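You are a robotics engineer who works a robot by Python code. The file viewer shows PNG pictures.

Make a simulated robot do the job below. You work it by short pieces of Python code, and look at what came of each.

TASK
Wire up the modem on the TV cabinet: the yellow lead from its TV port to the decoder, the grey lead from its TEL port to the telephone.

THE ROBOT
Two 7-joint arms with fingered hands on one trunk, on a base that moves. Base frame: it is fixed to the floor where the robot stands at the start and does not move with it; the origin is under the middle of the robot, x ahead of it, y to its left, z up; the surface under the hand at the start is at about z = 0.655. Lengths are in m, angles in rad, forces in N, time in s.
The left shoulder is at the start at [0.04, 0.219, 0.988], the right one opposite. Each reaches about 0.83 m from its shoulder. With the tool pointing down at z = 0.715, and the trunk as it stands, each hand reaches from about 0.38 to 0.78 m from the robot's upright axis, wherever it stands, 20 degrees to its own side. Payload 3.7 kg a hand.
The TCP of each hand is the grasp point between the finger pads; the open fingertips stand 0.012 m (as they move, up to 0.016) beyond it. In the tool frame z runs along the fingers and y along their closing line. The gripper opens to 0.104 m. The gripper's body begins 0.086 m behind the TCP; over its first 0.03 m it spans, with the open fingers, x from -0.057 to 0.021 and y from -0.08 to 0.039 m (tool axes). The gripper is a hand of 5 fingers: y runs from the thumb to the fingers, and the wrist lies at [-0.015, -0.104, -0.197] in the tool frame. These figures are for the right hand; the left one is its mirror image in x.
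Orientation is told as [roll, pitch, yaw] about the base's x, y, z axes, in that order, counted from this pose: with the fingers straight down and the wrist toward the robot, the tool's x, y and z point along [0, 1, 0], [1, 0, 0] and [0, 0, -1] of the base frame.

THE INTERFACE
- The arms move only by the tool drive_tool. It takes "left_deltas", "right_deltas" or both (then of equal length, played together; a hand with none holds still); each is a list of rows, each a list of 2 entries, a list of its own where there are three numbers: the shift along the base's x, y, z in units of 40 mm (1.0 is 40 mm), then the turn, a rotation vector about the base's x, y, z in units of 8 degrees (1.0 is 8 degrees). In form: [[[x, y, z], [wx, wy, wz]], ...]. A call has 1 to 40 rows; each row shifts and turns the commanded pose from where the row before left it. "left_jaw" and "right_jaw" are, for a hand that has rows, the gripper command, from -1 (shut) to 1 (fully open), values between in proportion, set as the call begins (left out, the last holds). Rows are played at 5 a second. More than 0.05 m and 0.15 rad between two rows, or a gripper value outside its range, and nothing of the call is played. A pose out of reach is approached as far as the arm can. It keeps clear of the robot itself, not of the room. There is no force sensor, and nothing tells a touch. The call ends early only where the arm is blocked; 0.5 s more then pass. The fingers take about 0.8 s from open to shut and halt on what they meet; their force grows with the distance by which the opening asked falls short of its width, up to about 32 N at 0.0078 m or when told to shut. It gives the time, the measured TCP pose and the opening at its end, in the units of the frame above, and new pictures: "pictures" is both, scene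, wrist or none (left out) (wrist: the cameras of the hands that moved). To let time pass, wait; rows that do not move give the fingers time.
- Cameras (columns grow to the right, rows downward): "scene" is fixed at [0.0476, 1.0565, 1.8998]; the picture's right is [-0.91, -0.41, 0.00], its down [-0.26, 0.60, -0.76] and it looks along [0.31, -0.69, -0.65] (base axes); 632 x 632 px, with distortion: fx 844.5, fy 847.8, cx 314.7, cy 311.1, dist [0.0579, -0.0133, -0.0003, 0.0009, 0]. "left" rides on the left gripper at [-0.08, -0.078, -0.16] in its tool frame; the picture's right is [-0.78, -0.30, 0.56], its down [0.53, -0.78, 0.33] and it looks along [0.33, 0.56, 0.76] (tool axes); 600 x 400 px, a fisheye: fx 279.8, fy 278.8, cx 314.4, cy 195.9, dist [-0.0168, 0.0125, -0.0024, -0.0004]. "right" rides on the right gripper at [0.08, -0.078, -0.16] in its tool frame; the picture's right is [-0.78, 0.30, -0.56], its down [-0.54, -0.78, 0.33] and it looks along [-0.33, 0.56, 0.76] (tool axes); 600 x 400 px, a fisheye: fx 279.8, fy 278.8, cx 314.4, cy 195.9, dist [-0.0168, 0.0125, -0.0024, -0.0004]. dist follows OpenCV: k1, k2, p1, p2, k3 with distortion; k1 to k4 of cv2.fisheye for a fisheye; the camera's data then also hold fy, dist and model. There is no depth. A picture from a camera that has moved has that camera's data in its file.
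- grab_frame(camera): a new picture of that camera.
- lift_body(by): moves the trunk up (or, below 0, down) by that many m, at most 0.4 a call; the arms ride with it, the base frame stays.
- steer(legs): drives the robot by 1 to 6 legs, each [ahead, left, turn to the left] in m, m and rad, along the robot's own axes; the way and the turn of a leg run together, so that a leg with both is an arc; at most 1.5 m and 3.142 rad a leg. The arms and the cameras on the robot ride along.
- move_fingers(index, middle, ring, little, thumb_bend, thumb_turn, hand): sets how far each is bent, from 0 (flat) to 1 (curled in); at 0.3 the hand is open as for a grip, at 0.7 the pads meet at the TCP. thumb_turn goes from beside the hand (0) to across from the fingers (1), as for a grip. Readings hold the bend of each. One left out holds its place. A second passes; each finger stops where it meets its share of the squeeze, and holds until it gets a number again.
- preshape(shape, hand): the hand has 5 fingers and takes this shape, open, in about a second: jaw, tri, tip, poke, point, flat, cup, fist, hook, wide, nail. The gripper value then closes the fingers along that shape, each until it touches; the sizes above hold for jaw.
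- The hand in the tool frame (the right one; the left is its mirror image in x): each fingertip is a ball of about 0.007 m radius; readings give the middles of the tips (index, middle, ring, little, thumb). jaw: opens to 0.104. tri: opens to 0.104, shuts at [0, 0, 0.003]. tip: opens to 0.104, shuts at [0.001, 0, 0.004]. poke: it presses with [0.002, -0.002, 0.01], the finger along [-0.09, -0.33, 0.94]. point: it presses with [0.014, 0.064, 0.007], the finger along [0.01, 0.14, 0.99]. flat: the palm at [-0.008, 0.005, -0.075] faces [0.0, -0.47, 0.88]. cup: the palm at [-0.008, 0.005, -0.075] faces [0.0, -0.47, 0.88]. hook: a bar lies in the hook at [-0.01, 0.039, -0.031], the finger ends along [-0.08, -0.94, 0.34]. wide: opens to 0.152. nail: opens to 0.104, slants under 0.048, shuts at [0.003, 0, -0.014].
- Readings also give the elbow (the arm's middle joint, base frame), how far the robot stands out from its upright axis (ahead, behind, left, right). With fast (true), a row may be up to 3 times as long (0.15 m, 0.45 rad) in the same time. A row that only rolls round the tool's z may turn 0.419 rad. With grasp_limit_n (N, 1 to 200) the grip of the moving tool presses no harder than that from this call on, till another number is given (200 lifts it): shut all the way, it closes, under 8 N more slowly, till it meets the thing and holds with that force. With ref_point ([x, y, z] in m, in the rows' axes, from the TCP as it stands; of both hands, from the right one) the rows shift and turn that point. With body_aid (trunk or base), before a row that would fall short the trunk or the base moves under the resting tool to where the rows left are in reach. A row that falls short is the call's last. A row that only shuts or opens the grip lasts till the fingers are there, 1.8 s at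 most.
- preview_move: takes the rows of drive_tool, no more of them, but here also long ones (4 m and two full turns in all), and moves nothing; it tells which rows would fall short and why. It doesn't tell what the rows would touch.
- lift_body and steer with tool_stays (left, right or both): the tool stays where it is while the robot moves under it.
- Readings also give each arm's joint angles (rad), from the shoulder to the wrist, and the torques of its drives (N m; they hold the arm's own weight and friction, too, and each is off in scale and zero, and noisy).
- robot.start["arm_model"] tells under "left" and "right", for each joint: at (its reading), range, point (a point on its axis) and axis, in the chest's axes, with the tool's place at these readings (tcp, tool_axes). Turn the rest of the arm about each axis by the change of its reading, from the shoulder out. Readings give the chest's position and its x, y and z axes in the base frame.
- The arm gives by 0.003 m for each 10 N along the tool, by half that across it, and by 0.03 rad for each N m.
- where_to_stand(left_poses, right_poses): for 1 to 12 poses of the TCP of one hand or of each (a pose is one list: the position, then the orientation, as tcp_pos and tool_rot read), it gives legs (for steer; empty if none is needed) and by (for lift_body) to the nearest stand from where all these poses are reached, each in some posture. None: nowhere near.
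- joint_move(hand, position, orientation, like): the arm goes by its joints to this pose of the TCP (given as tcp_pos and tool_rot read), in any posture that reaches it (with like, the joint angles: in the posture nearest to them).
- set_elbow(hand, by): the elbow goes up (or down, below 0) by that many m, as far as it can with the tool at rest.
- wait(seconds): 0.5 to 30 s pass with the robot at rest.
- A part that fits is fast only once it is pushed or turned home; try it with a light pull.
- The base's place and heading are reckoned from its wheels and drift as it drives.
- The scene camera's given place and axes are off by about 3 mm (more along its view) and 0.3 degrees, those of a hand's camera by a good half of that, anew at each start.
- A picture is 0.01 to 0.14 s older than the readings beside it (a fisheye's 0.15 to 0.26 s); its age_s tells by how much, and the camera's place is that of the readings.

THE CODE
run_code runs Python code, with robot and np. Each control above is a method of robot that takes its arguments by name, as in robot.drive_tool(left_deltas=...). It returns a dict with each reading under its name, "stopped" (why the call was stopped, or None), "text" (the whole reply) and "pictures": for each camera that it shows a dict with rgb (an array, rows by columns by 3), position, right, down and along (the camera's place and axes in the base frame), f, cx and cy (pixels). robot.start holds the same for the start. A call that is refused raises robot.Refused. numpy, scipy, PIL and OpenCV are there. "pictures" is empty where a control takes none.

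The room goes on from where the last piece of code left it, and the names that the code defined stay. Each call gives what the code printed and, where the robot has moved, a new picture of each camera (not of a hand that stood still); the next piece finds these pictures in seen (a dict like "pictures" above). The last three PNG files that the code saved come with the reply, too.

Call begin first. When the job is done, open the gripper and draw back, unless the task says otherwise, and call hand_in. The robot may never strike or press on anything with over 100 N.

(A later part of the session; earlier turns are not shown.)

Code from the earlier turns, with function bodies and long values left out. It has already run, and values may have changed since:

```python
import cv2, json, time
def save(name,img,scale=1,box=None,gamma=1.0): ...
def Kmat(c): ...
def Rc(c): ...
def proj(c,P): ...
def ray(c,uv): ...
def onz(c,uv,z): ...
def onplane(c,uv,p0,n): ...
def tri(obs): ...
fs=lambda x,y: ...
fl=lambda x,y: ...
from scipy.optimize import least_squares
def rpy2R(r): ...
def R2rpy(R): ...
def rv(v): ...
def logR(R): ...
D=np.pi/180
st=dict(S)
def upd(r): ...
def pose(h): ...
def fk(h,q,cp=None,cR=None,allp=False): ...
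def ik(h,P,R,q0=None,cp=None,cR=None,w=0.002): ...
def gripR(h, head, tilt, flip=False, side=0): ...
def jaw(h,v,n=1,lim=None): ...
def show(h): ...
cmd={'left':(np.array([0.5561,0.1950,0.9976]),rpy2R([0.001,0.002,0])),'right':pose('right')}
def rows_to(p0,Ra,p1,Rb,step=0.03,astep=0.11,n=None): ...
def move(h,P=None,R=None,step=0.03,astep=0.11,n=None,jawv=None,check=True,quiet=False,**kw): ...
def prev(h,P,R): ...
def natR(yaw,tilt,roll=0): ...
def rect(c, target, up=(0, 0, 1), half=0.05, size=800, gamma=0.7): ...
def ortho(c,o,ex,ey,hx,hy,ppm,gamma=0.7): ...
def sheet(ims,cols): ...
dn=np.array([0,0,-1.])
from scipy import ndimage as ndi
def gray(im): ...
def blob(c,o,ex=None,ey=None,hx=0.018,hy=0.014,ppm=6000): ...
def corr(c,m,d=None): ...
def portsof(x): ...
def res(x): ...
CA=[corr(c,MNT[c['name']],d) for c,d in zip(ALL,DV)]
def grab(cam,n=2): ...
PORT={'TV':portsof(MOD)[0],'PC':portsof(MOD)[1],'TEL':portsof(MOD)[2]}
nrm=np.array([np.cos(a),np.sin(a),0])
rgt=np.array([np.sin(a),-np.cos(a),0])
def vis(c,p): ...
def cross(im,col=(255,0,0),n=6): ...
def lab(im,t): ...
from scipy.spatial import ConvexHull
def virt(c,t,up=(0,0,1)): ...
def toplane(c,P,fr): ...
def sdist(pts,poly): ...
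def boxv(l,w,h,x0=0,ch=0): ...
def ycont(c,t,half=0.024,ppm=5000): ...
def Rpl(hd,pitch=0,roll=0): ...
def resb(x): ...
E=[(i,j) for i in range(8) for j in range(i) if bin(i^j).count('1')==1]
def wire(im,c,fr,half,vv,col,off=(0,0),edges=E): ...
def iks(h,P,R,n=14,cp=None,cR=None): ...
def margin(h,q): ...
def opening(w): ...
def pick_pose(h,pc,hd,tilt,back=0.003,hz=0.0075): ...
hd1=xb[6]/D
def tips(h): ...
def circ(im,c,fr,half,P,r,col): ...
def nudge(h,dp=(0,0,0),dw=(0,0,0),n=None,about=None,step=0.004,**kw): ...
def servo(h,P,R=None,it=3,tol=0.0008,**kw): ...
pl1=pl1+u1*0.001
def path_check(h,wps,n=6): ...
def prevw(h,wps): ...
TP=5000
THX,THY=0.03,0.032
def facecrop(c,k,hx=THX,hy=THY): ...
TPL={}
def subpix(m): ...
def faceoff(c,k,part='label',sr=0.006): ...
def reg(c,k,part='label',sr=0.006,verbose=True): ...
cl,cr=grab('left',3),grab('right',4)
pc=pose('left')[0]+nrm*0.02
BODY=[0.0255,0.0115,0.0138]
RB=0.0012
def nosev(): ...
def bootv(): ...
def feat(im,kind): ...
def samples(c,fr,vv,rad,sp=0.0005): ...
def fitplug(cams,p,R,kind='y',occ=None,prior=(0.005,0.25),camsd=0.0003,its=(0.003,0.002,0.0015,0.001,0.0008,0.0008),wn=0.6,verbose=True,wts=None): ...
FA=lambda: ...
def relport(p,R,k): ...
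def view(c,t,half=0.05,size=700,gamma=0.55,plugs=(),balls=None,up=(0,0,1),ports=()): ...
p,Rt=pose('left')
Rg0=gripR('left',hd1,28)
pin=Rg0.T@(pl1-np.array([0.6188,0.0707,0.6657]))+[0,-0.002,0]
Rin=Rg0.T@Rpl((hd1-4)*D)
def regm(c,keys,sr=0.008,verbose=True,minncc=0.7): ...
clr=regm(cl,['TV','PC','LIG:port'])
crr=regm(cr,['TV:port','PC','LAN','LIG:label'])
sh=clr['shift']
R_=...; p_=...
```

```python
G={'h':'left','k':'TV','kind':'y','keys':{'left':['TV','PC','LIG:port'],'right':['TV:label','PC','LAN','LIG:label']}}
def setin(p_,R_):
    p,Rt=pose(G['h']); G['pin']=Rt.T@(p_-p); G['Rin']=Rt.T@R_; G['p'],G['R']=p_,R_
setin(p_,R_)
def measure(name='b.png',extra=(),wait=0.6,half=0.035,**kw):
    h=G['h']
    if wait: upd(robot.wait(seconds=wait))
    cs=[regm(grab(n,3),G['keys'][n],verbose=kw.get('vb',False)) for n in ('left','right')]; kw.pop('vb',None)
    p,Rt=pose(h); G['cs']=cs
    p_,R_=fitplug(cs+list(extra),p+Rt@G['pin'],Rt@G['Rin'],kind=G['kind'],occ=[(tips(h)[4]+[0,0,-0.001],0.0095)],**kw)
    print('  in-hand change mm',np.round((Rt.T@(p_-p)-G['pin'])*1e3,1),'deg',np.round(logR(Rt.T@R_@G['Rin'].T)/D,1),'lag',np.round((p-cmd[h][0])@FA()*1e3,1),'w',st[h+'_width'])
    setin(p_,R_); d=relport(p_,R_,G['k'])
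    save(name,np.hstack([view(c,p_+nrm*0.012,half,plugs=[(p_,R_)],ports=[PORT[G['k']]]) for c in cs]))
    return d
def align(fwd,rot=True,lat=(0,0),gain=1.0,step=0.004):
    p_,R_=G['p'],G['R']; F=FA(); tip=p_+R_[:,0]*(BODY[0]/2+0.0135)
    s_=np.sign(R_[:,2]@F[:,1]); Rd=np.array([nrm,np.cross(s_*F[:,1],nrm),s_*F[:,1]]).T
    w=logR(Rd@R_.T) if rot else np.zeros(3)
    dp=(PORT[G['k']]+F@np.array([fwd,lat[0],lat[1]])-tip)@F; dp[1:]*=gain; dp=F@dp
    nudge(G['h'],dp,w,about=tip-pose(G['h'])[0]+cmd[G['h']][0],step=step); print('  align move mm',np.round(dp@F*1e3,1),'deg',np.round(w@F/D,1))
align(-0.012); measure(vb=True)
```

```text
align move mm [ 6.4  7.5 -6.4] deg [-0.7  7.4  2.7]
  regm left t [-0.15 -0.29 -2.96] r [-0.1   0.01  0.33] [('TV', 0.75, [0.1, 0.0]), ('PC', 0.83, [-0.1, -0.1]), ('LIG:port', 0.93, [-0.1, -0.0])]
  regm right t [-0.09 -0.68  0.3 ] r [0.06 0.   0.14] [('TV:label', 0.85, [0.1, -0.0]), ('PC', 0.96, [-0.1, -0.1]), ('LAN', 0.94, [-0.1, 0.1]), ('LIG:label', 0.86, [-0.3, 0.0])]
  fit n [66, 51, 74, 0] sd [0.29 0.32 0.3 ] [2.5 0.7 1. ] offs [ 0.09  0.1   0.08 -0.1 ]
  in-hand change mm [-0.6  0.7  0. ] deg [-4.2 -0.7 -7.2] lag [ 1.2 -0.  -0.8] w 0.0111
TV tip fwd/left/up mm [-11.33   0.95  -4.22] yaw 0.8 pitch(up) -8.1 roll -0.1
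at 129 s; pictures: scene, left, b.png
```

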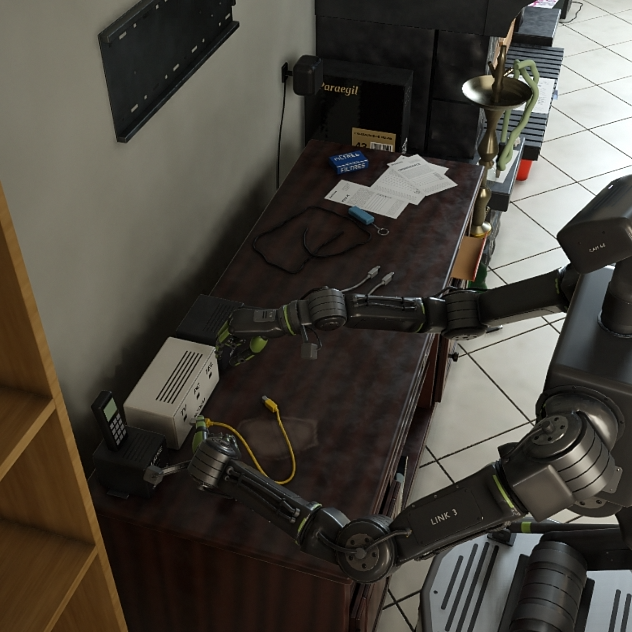

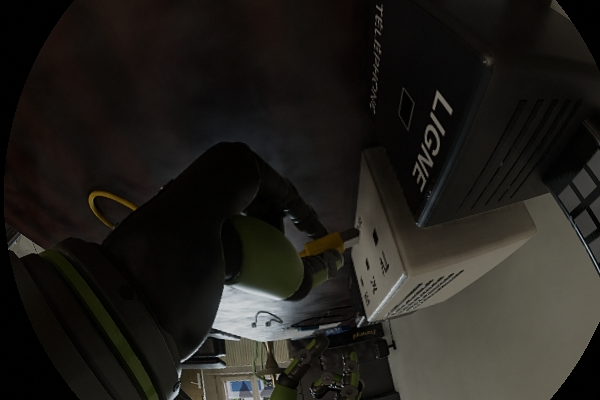

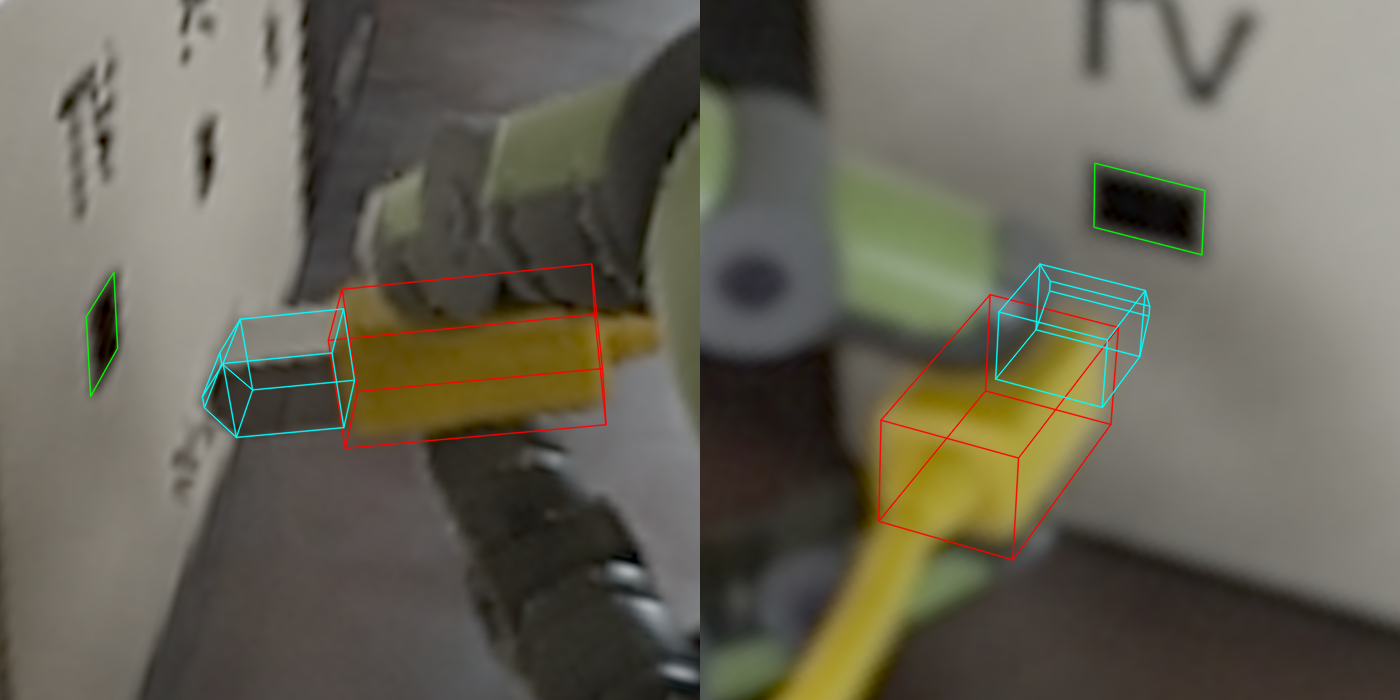

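```python
show('left'); print(st['left_joint torques'],pose('left')[0])
measure(wait=2); show('left')
cl,cr=G['cs']
save('a.png',np.hstack([view(cr,pose('left')[0]+[-0.03,0.02,-0.01],0.09,gamma=0.45),view(grab('scene',3),pose('left')[0]+[-0.03,0.02,-0.0],0.2,gamma=0.6)]))
```

```text
left tip w 0.0111 bend [0.68, 1.0, 1.0, 1.0, 0.67, 1.0] 
   tips [[-0.0008, 0.0094, 0.0035], [0.0078, -0.003, -0.0584], [0.0244, -0.0039, -0.0659], [0.0372, -0.0047, -0.0701], [-0.0036, -0.0122, 0.0023]]
[12.68, 2.95, 3.21, 5.93, 0.69, 0.28, 0.0] [0.6804 0.1679 0.7076]
  fit n [68, 52, 65, 0] sd [0.29 0.33 0.3 ] [2.4 0.8 1. ] offs [ 0.08  0.09  0.07 -0.09]
  in-hand change mm [ 0.4  0.  -0. ] deg [ 0.9 -0.2  1.1] lag [ 1.3  0.4 -0.4] w 0.0109
TV tip fwd/left/up mm [-11.52   1.25  -3.16] yaw 1.1 pitch(up) -6.8 roll -0.2
left tip w 0.0109 bend [0.68, 1.0, 1.0, 1.0, 0.67, 1.0] 
   tips [[-0.0008, 0.0094, 0.0035], [0.0078, -0.003, -0.0584], [0.0244, -0.0039, -0.0659], [0.0372, -0.0047, -0.0701], [-0.0019, -0.0106, 0.0032]]
at 131 s; pictures: scene, b.png, a.png
```

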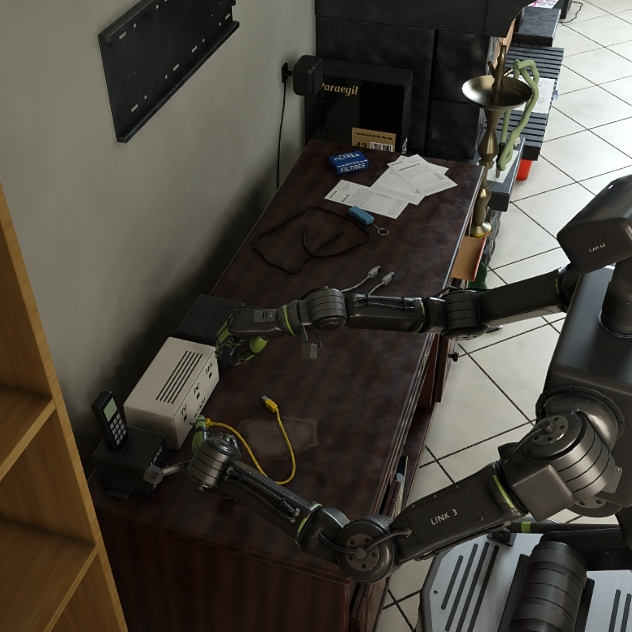

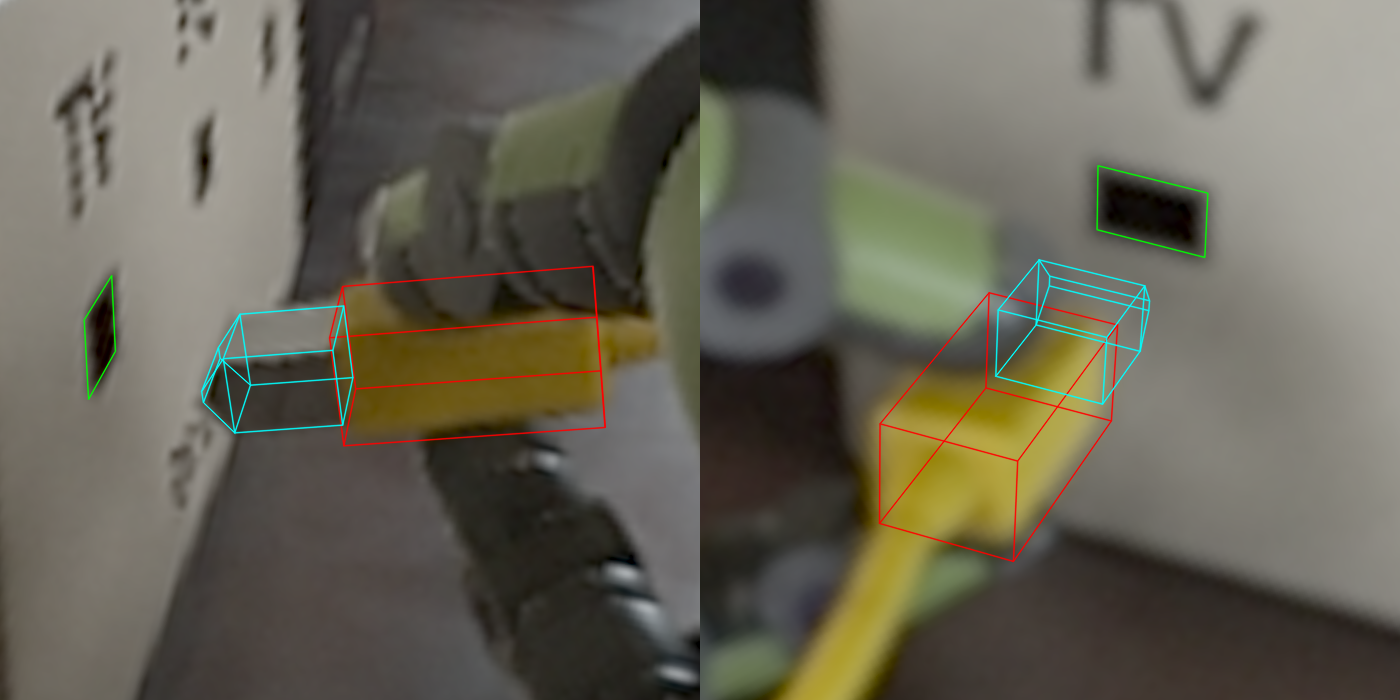

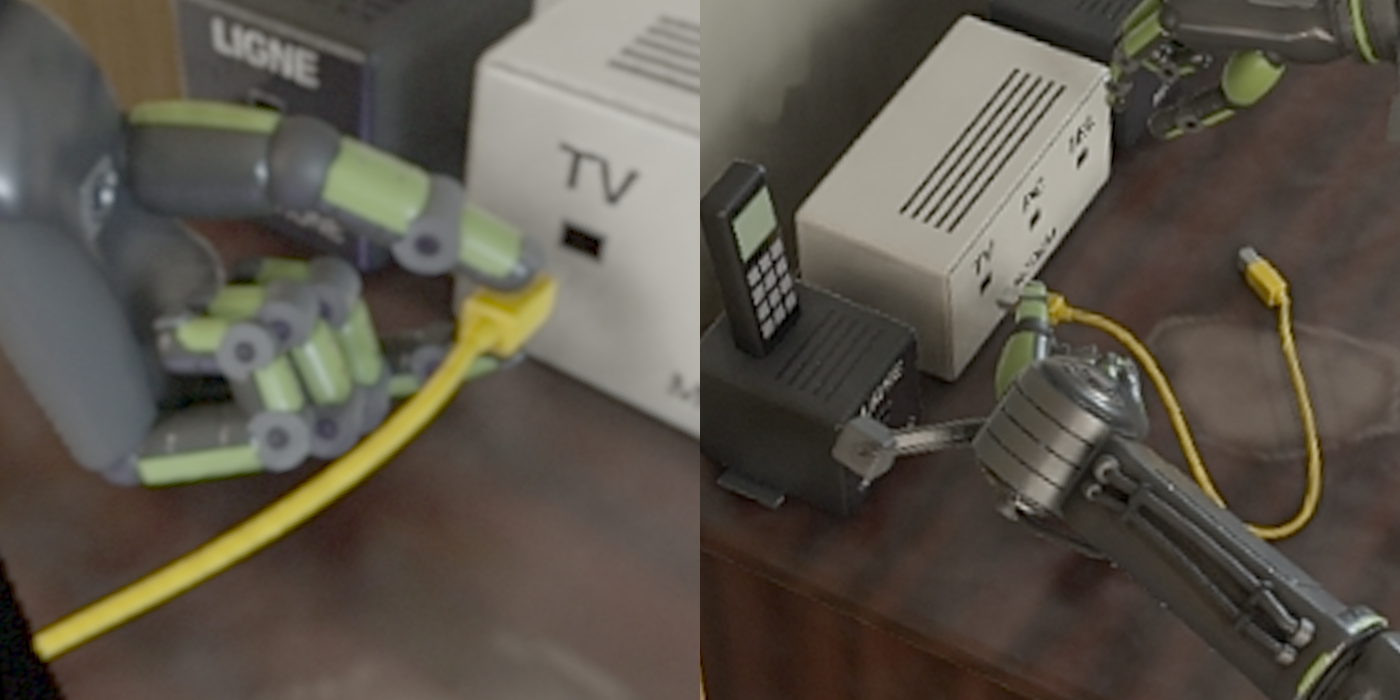

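```python
def align(fwd,rot=1.0,lat=(0,0),gain=1.0,step=0.004):
    p_,R_=G['p'],G['R']; F=FA(); tip=p_+R_[:,0]*(BODY[0]/2+0.0135)
    s_=np.sign(R_[:,2]@F[:,1]); Rd=np.array([nrm,np.cross(s_*F[:,1],nrm),s_*F[:,1]]).T
    w=F@((logR(Rd@R_.T)@F)*np.array(rot))
    dp=(PORT[G['k']]+F@np.array([fwd,lat[0],lat[1]])-tip)@F; dp[1:]*=gain; dp=F@dp
    nudge(G['h'],dp,w,about=tip-pose(G['h'])[0]+cmd[G['h']][0],step=step); print('  align move mm',np.round(dp@F*1e3,1),'deg',np.round(w@F/D,1))
align(-0.007,rot=(0,0.6,0.5),step=0.002); measure()
```

```text
align move mm [ 4.5 -1.3  3.2] deg [ 0.  -4.  -0.5]
  fit n [69, 52, 71, 14] sd [0.29 0.33 0.3 ] [2.1 0.7 1. ] offs [ 0.09  0.09  0.08 -0.1 ]
  in-hand change mm [-0.   1.2 -0.3] deg [-0.3 -0.8  0.1] lag [1.1 0.5 0.5] w 0.0109
TV tip fwd/left/up mm [-7.4   0.96 -0.54] yaw 1.8 pitch(up) -3.3 roll 0.0
at 133 s; pictures: scene, left, b.png
```

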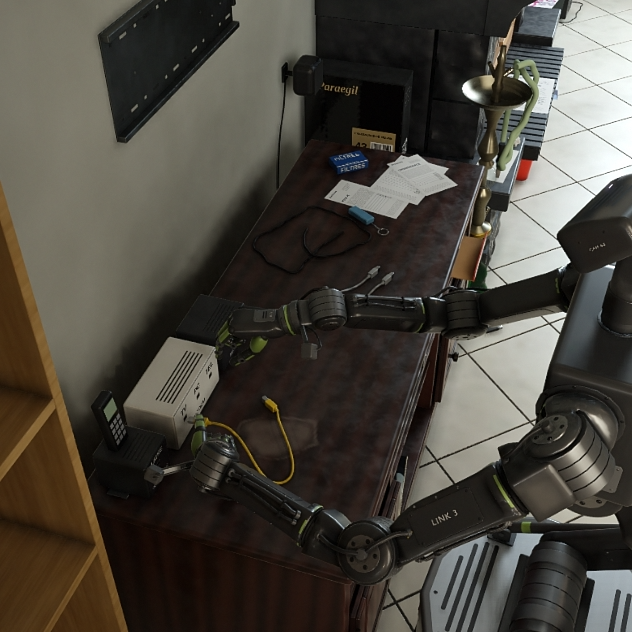

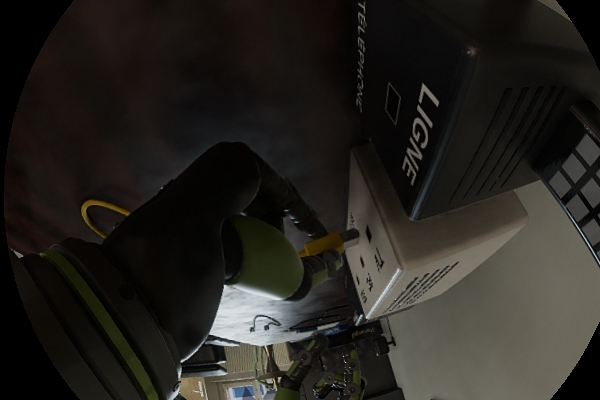

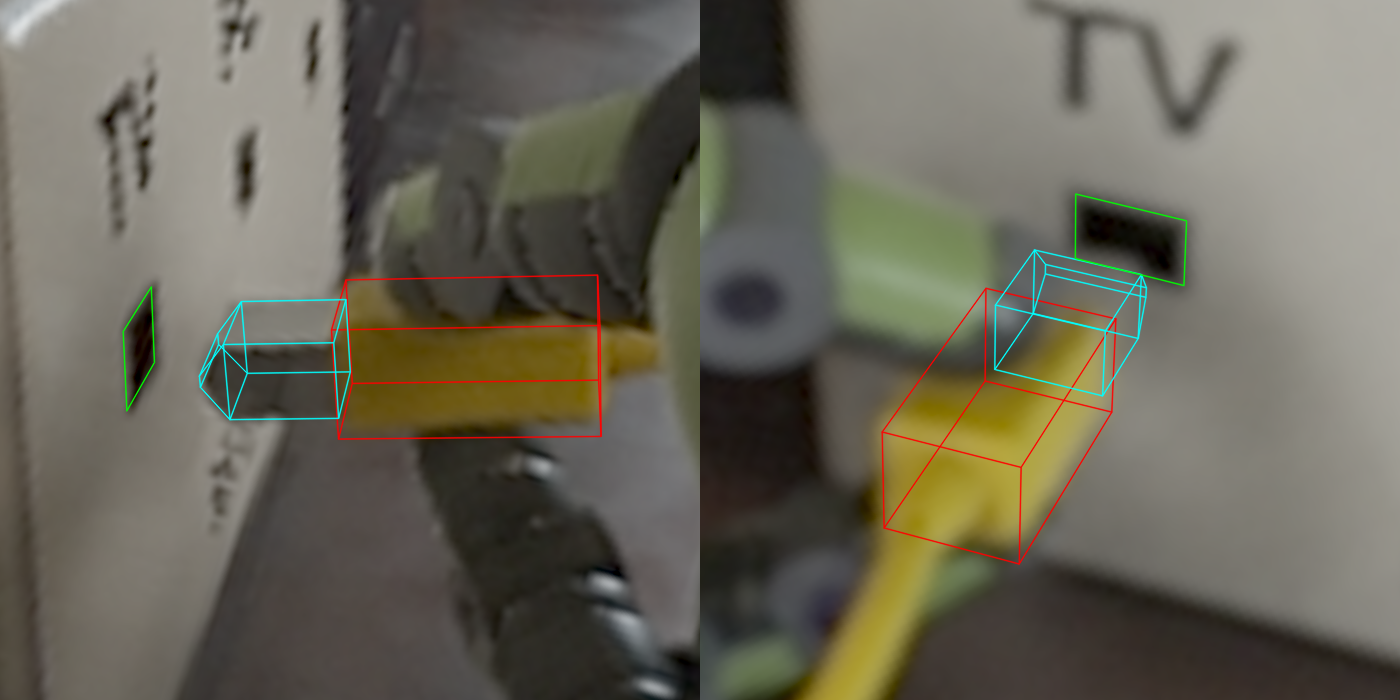

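```python
align(-0.002,rot=(0,0.3,0.5),lat=(0,-0.0004),step=0.002); measure(half=0.025)
cl,cr=G['cs']
save('a.png',np.hstack([view(c,PORT['TV']-nrm*0.008,0.018) for c in G['cs']]))
```

```text
align move mm [ 5.4 -1.   0.1] deg [-0.  -1.  -0.9]
  fit n [69, 53, 72, 24] sd [0.28 0.32 0.3 ] [1.8 0.6 0.9] offs [ 0.02  0.   -0.   -0.01]
  in-hand change mm [ 0.4 -0.7  0.1] deg [ 0.  -2.   1.2] lag [ 1.7  0.6 -0.6] w 0.0109
TV tip fwd/left/up mm [-1.64  0.62 -0.25] yaw 2.6 pitch(up) -1.0 roll 0.9
at 135 s; pictures: scene, left, b.png, a.png
```

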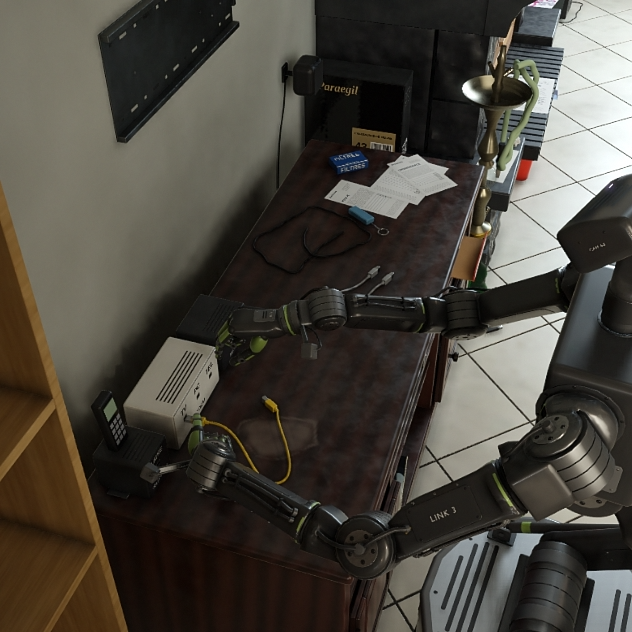

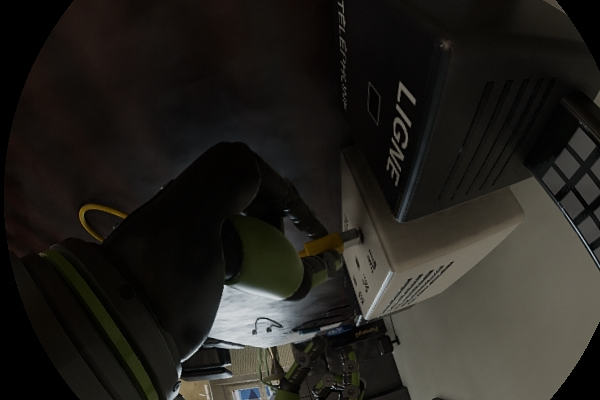

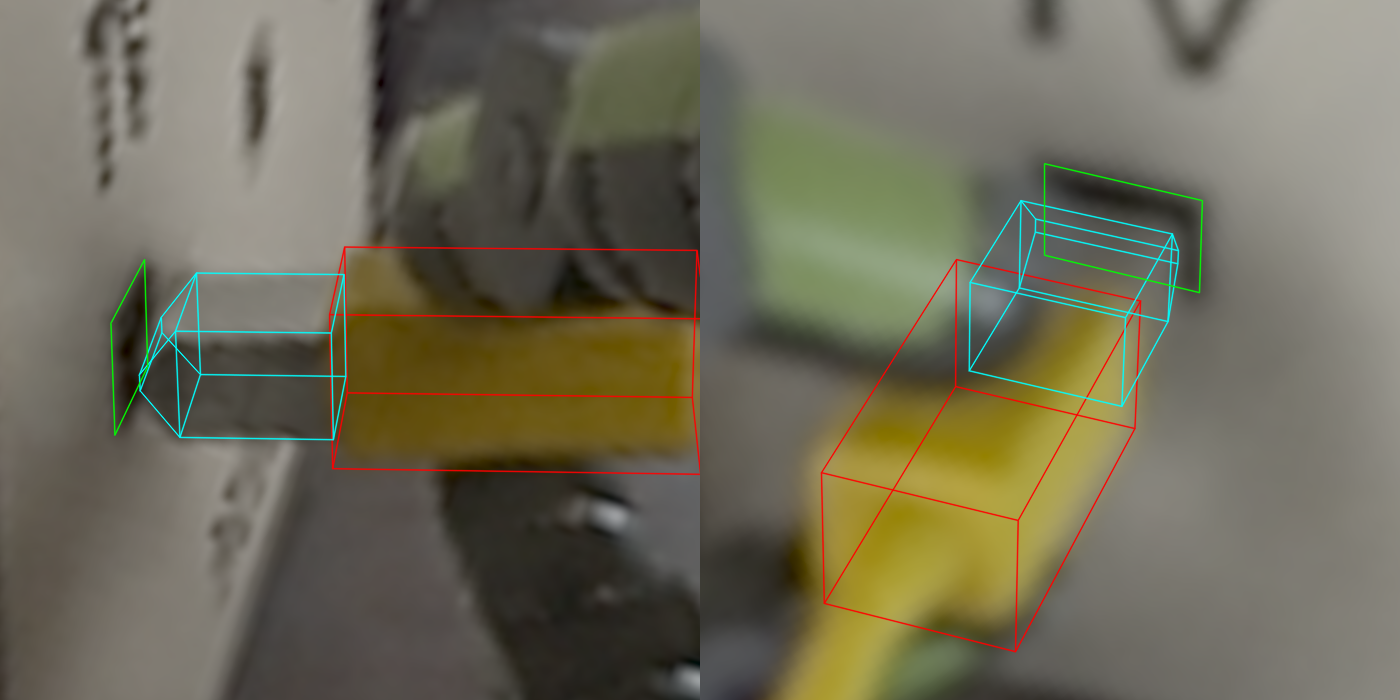

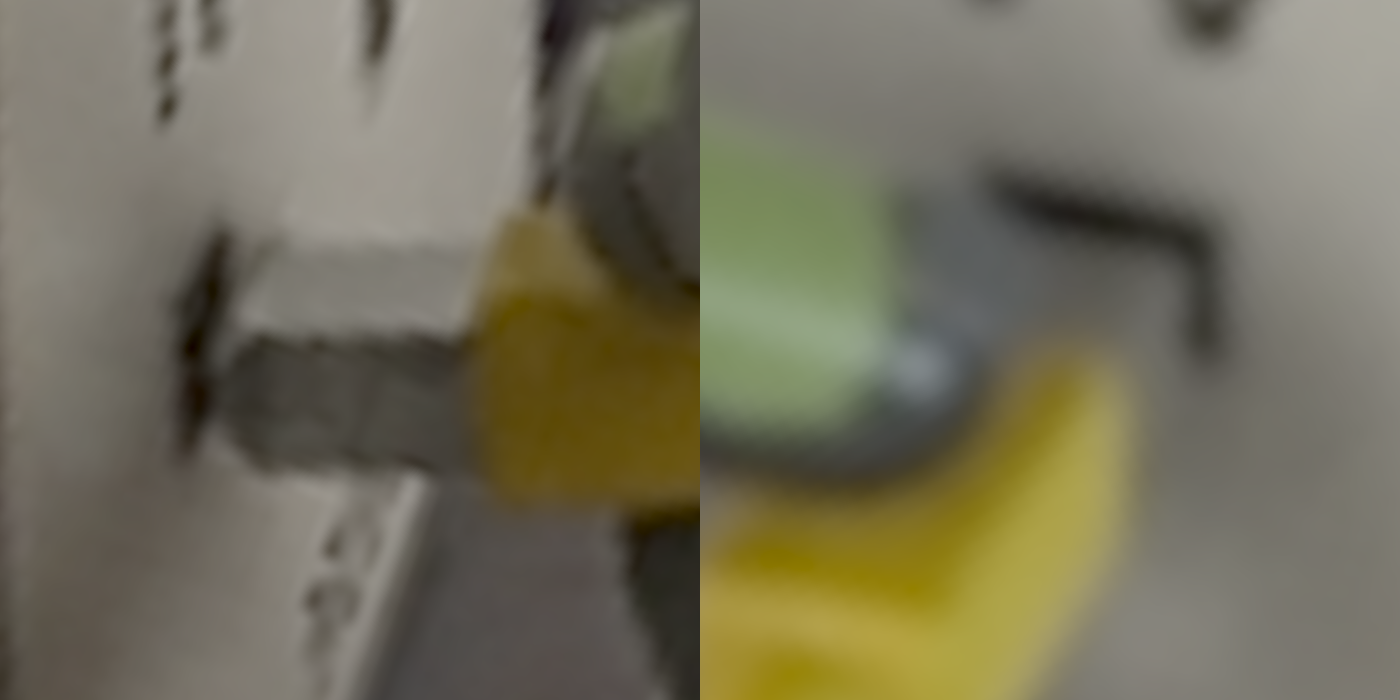

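```python
tq0=np.array(st['left_joint torques'])
align(0.0045,rot=(0,0,0.4),lat=(0,-0.0003),step=0.001)
G['keys']['left']=['LIG:port','TV:label']
measure(half=0.025,wn=0,vb=True); print(np.array(st['left_joint torques'])-tq0)
save('a.png',np.hstack([view(c,PORT['TV']-nrm*0.008,0.018) for c in G['cs']]))
```

```text
align move mm [ 6.1 -0.6 -0.1] deg [ 0.  0. -1.]
  regm left t [-1.83  2.55 -2.99] r [-0.05  0.01  0.04] [('LIG:port', 0.88, [-0.0, -0.0])]
  regm right t [-0.09 -0.76  0.26] r [0.06 0.   0.14] [('TV:label', 0.73, [0.1, 0.0]), ('PC', 0.96, [-0.1, -0.1]), ('LAN', 0.94, [-0.1, 0.1]), ('LIG:label', 0.86, [-0.3, 0.0])]
  fit n [71, 75] sd [0.3  0.32 0.31] [2.8 1.1 1.1] offs [-0.   -0.02  0.    0.01]
  in-hand change mm [ 0.8  0.6 -0.3] deg [1.3 1.6 4.2] lag [ 0.9  0.  -1.8] w 0.0113
TV tip fwd/left/up mm [ 2.81 -1.44 -0.05] yaw -0.1 pitch(up) 3.3 roll 1.5
[ 1.61 -0.98  0.34 -0.6   0.    0.35  0.01]
at 137 s; pictures: scene, left, b.png, a.png
```

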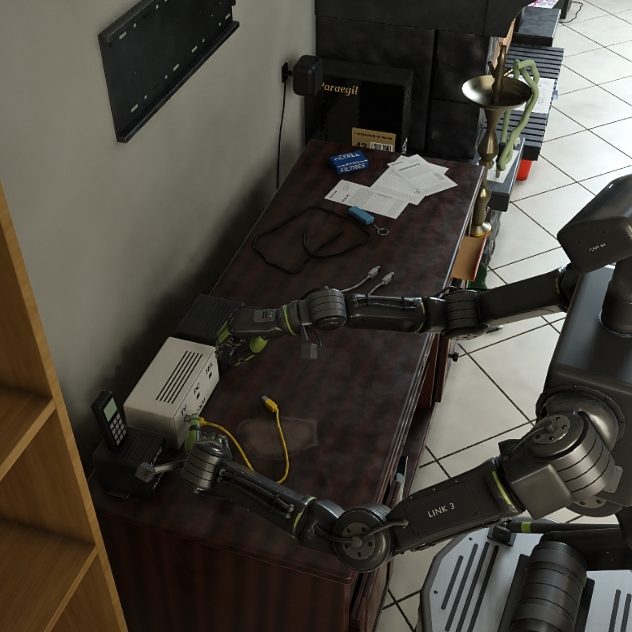

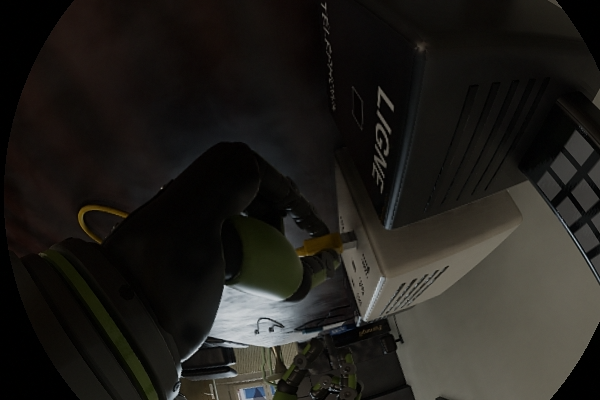

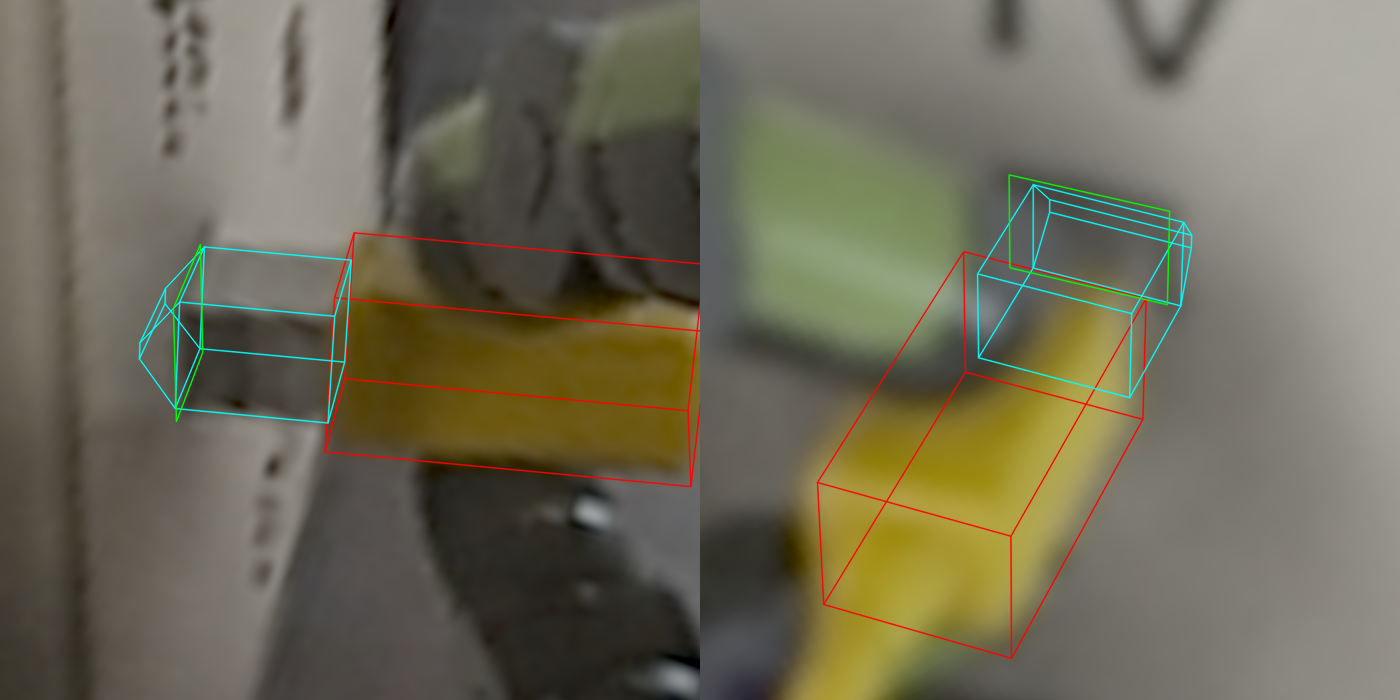

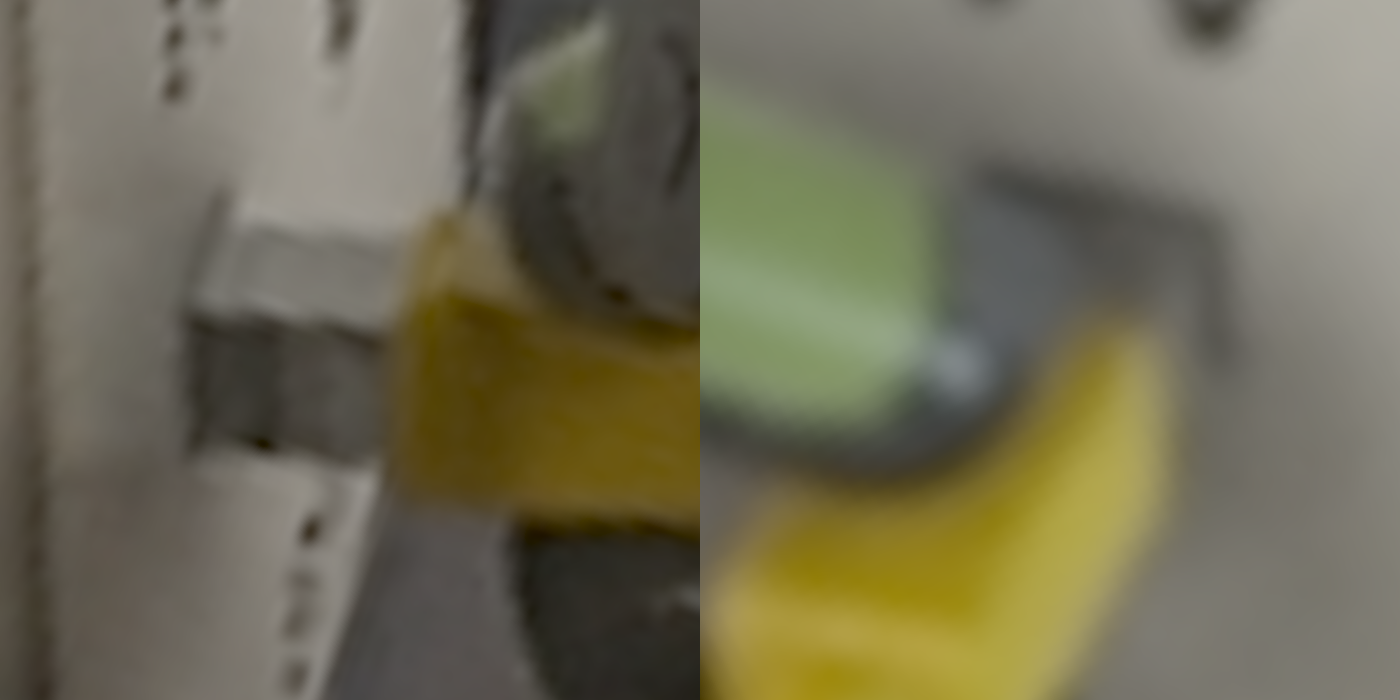

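```python
def jac(h):
    q=np.array(st[h+'_joint angles']); p0,Ra=fk(h,q); J=np.zeros((3,7))
    for i in range(7):
        d=q.copy(); d[i]+=1e-4; J[:,i]=(fk(h,d)[0]-p0)/1e-4
    return J
def force(h,t0): return np.round(np.linalg.lstsq(jac(h).T,np.array(st[h+'_joint torques'])-t0,rcond=None)[0]@FA(),1)
def push(d,lat=0,up=0,n=None):
    h=G['h']; nudge(h,FA()@np.array([d,lat,up]),step=0.001,n=n); print('  push',d,'pos',np.round((pose(h)[0]-PORT[G['k']])@FA()*1e3,1),'lag',np.round((pose(h)[0]-cmd[h][0])@FA()*1e3,1),'F',force(h,tq0),'w',st[h+'_width'])
push(0.005,0,0.001)
measure(half=0.025,wn=0,vb=True)
save('a.png',np.hstack([view(c,PORT['TV']-nrm*0.008,0.018) for c in G['cs']]))
```

```text
push 0.005 pos [-21.    6.1   1.7] lag [ 0.   1.6 -3.2] F [ 8.3 -2.5 -1. ] w 0.0094
  regm left t [-0.2   2.32 -2.01] r [-0.04  0.    0.01] [('LIG:port', 0.92, [-0.0, -0.0])]
  regm right t [-0.26 -0.55  0.26] r [0.   0.   0.11] [('PC', 0.96, [0.1, -0.1]), ('LAN', 0.94, [-0.1, 0.0]), ('LIG:label', 0.85, [-0.1, 0.0])]
  fit n [67, 72] sd [0.3  0.33 0.31] [3.2 1.1 1.1] offs [0.   0.01 0.01 0.  ]
  in-hand change mm [ 2.  -1.3  0.7] deg [-1.2  0.2 -5.5] lag [ 0.   1.5 -3.2] w 0.0092
TV tip fwd/left/up mm [ 5.5  -1.64 -1.62] yaw -0.4 pitch(up) -2.3 roll -0.0
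at 139 s; pictures: scene, left, b.png, a.png
```

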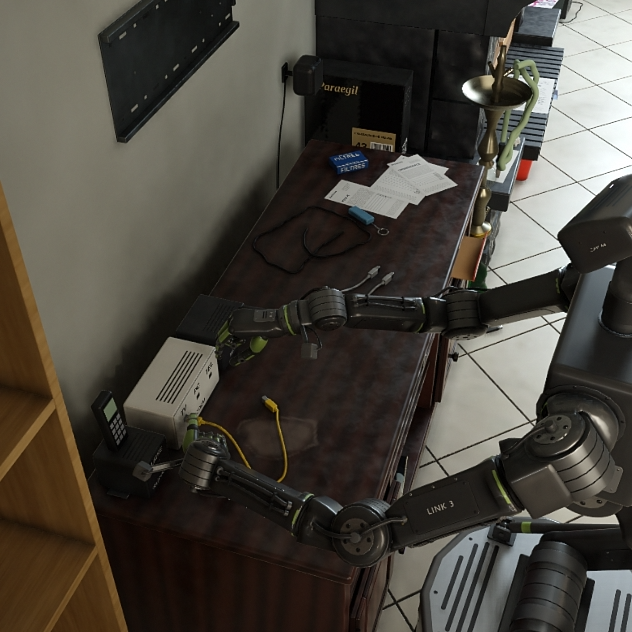

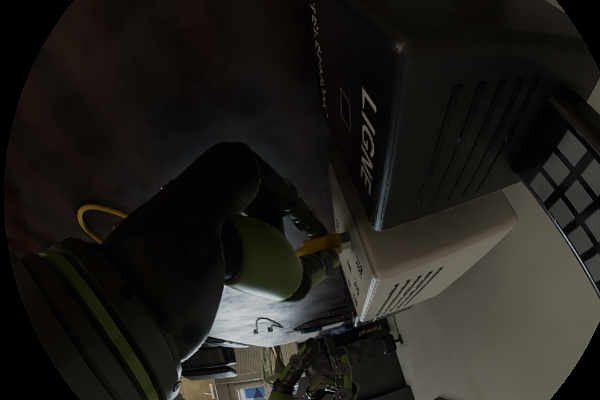

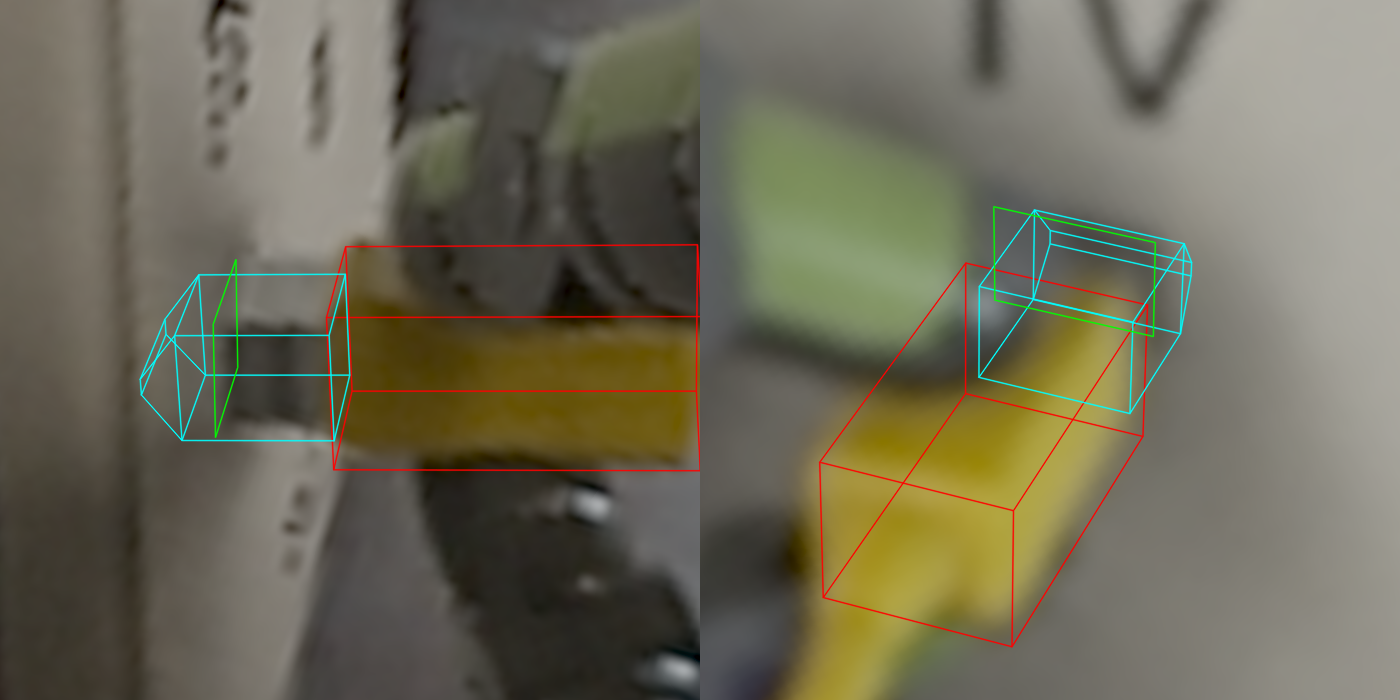

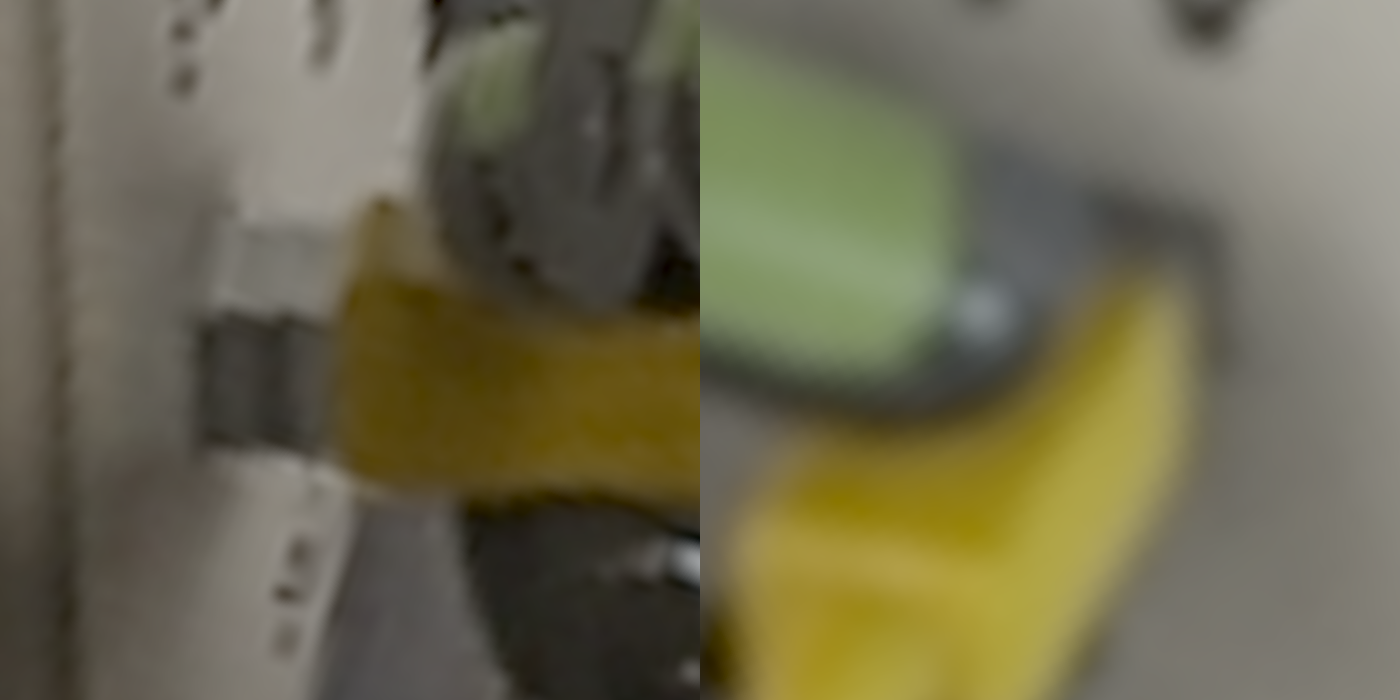

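```python
jaw('left',-1,2,lim=200); show('left')
push(0.003); push(0.003)
measure(half=0.025,wn=0,vb=True); show('left')
save('a.png',np.hstack([view(c,PORT['TV']-nrm*0.008,0.018) for c in G['cs']]))
```

```text
left tip w 0.0091 bend [0.68, 1.0, 1.0, 1.0, 0.66, 1.0] 
   tips [[-0.0013, 0.0096, 0.0029], [0.0076, -0.0025, -0.0596], [0.0244, -0.0039, -0.0659], [0.0372, -0.0047, -0.0701], [-0.0007, -0.0103, 0.0013]]
  push 0.003 pos [-20.5   5.3   3.3] lag [-2.5  0.7 -1.6] F [12.9 -3.1 -1.9] w 0.0084
  push 0.003 pos [-18.5   4.8   1.8] lag [-3.5  0.2 -3.1] F [17.8 -3.2 -3.5] w 0.0084
  regm left t [-0.66  2.51 -2.32] r [-0.04  0.    0.01] [('LIG:port', 0.87, [-0.0, -0.0])]
  regm right t [-0.92  1.21 -0.62] r [0.   0.01 0.15] [('PC', 0.95, [0.1, -0.1]), ('LAN', 0.94, [-0.1, 0.0]), ('LIG:label', 0.72, [-0.1, 0.0])]
  fit n [68, 68] sd [0.31 0.32 0.33] [3.5 1.1 1.1] offs [-0.01 -0.02  0.    0.02]
  in-hand change mm [-1.1  0.7 -1.2] deg [-1.7  0.   0. ] lag [-3.4  0.2 -3. ] w 0.0084
TV tip fwd/left/up mm [ 8.41 -1.42 -2.49] yaw -0.6 pitch(up) -3.1 roll 1.5
left tip w 0.0084 bend [0.68, 1.0, 1.0, 1.0, 0.66, 1.0] 
   tips [[-0.0013, 0.0096, 0.0029], [0.0076, -0.0025, -0.0596], [0.0244, -0.0039, -0.0659], [0.0372, -0.0047, -0.0701], [-0.0013, -0.0089, 0.0022]]
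at 142 s; pictures: scene, left, b.png, a.png
```

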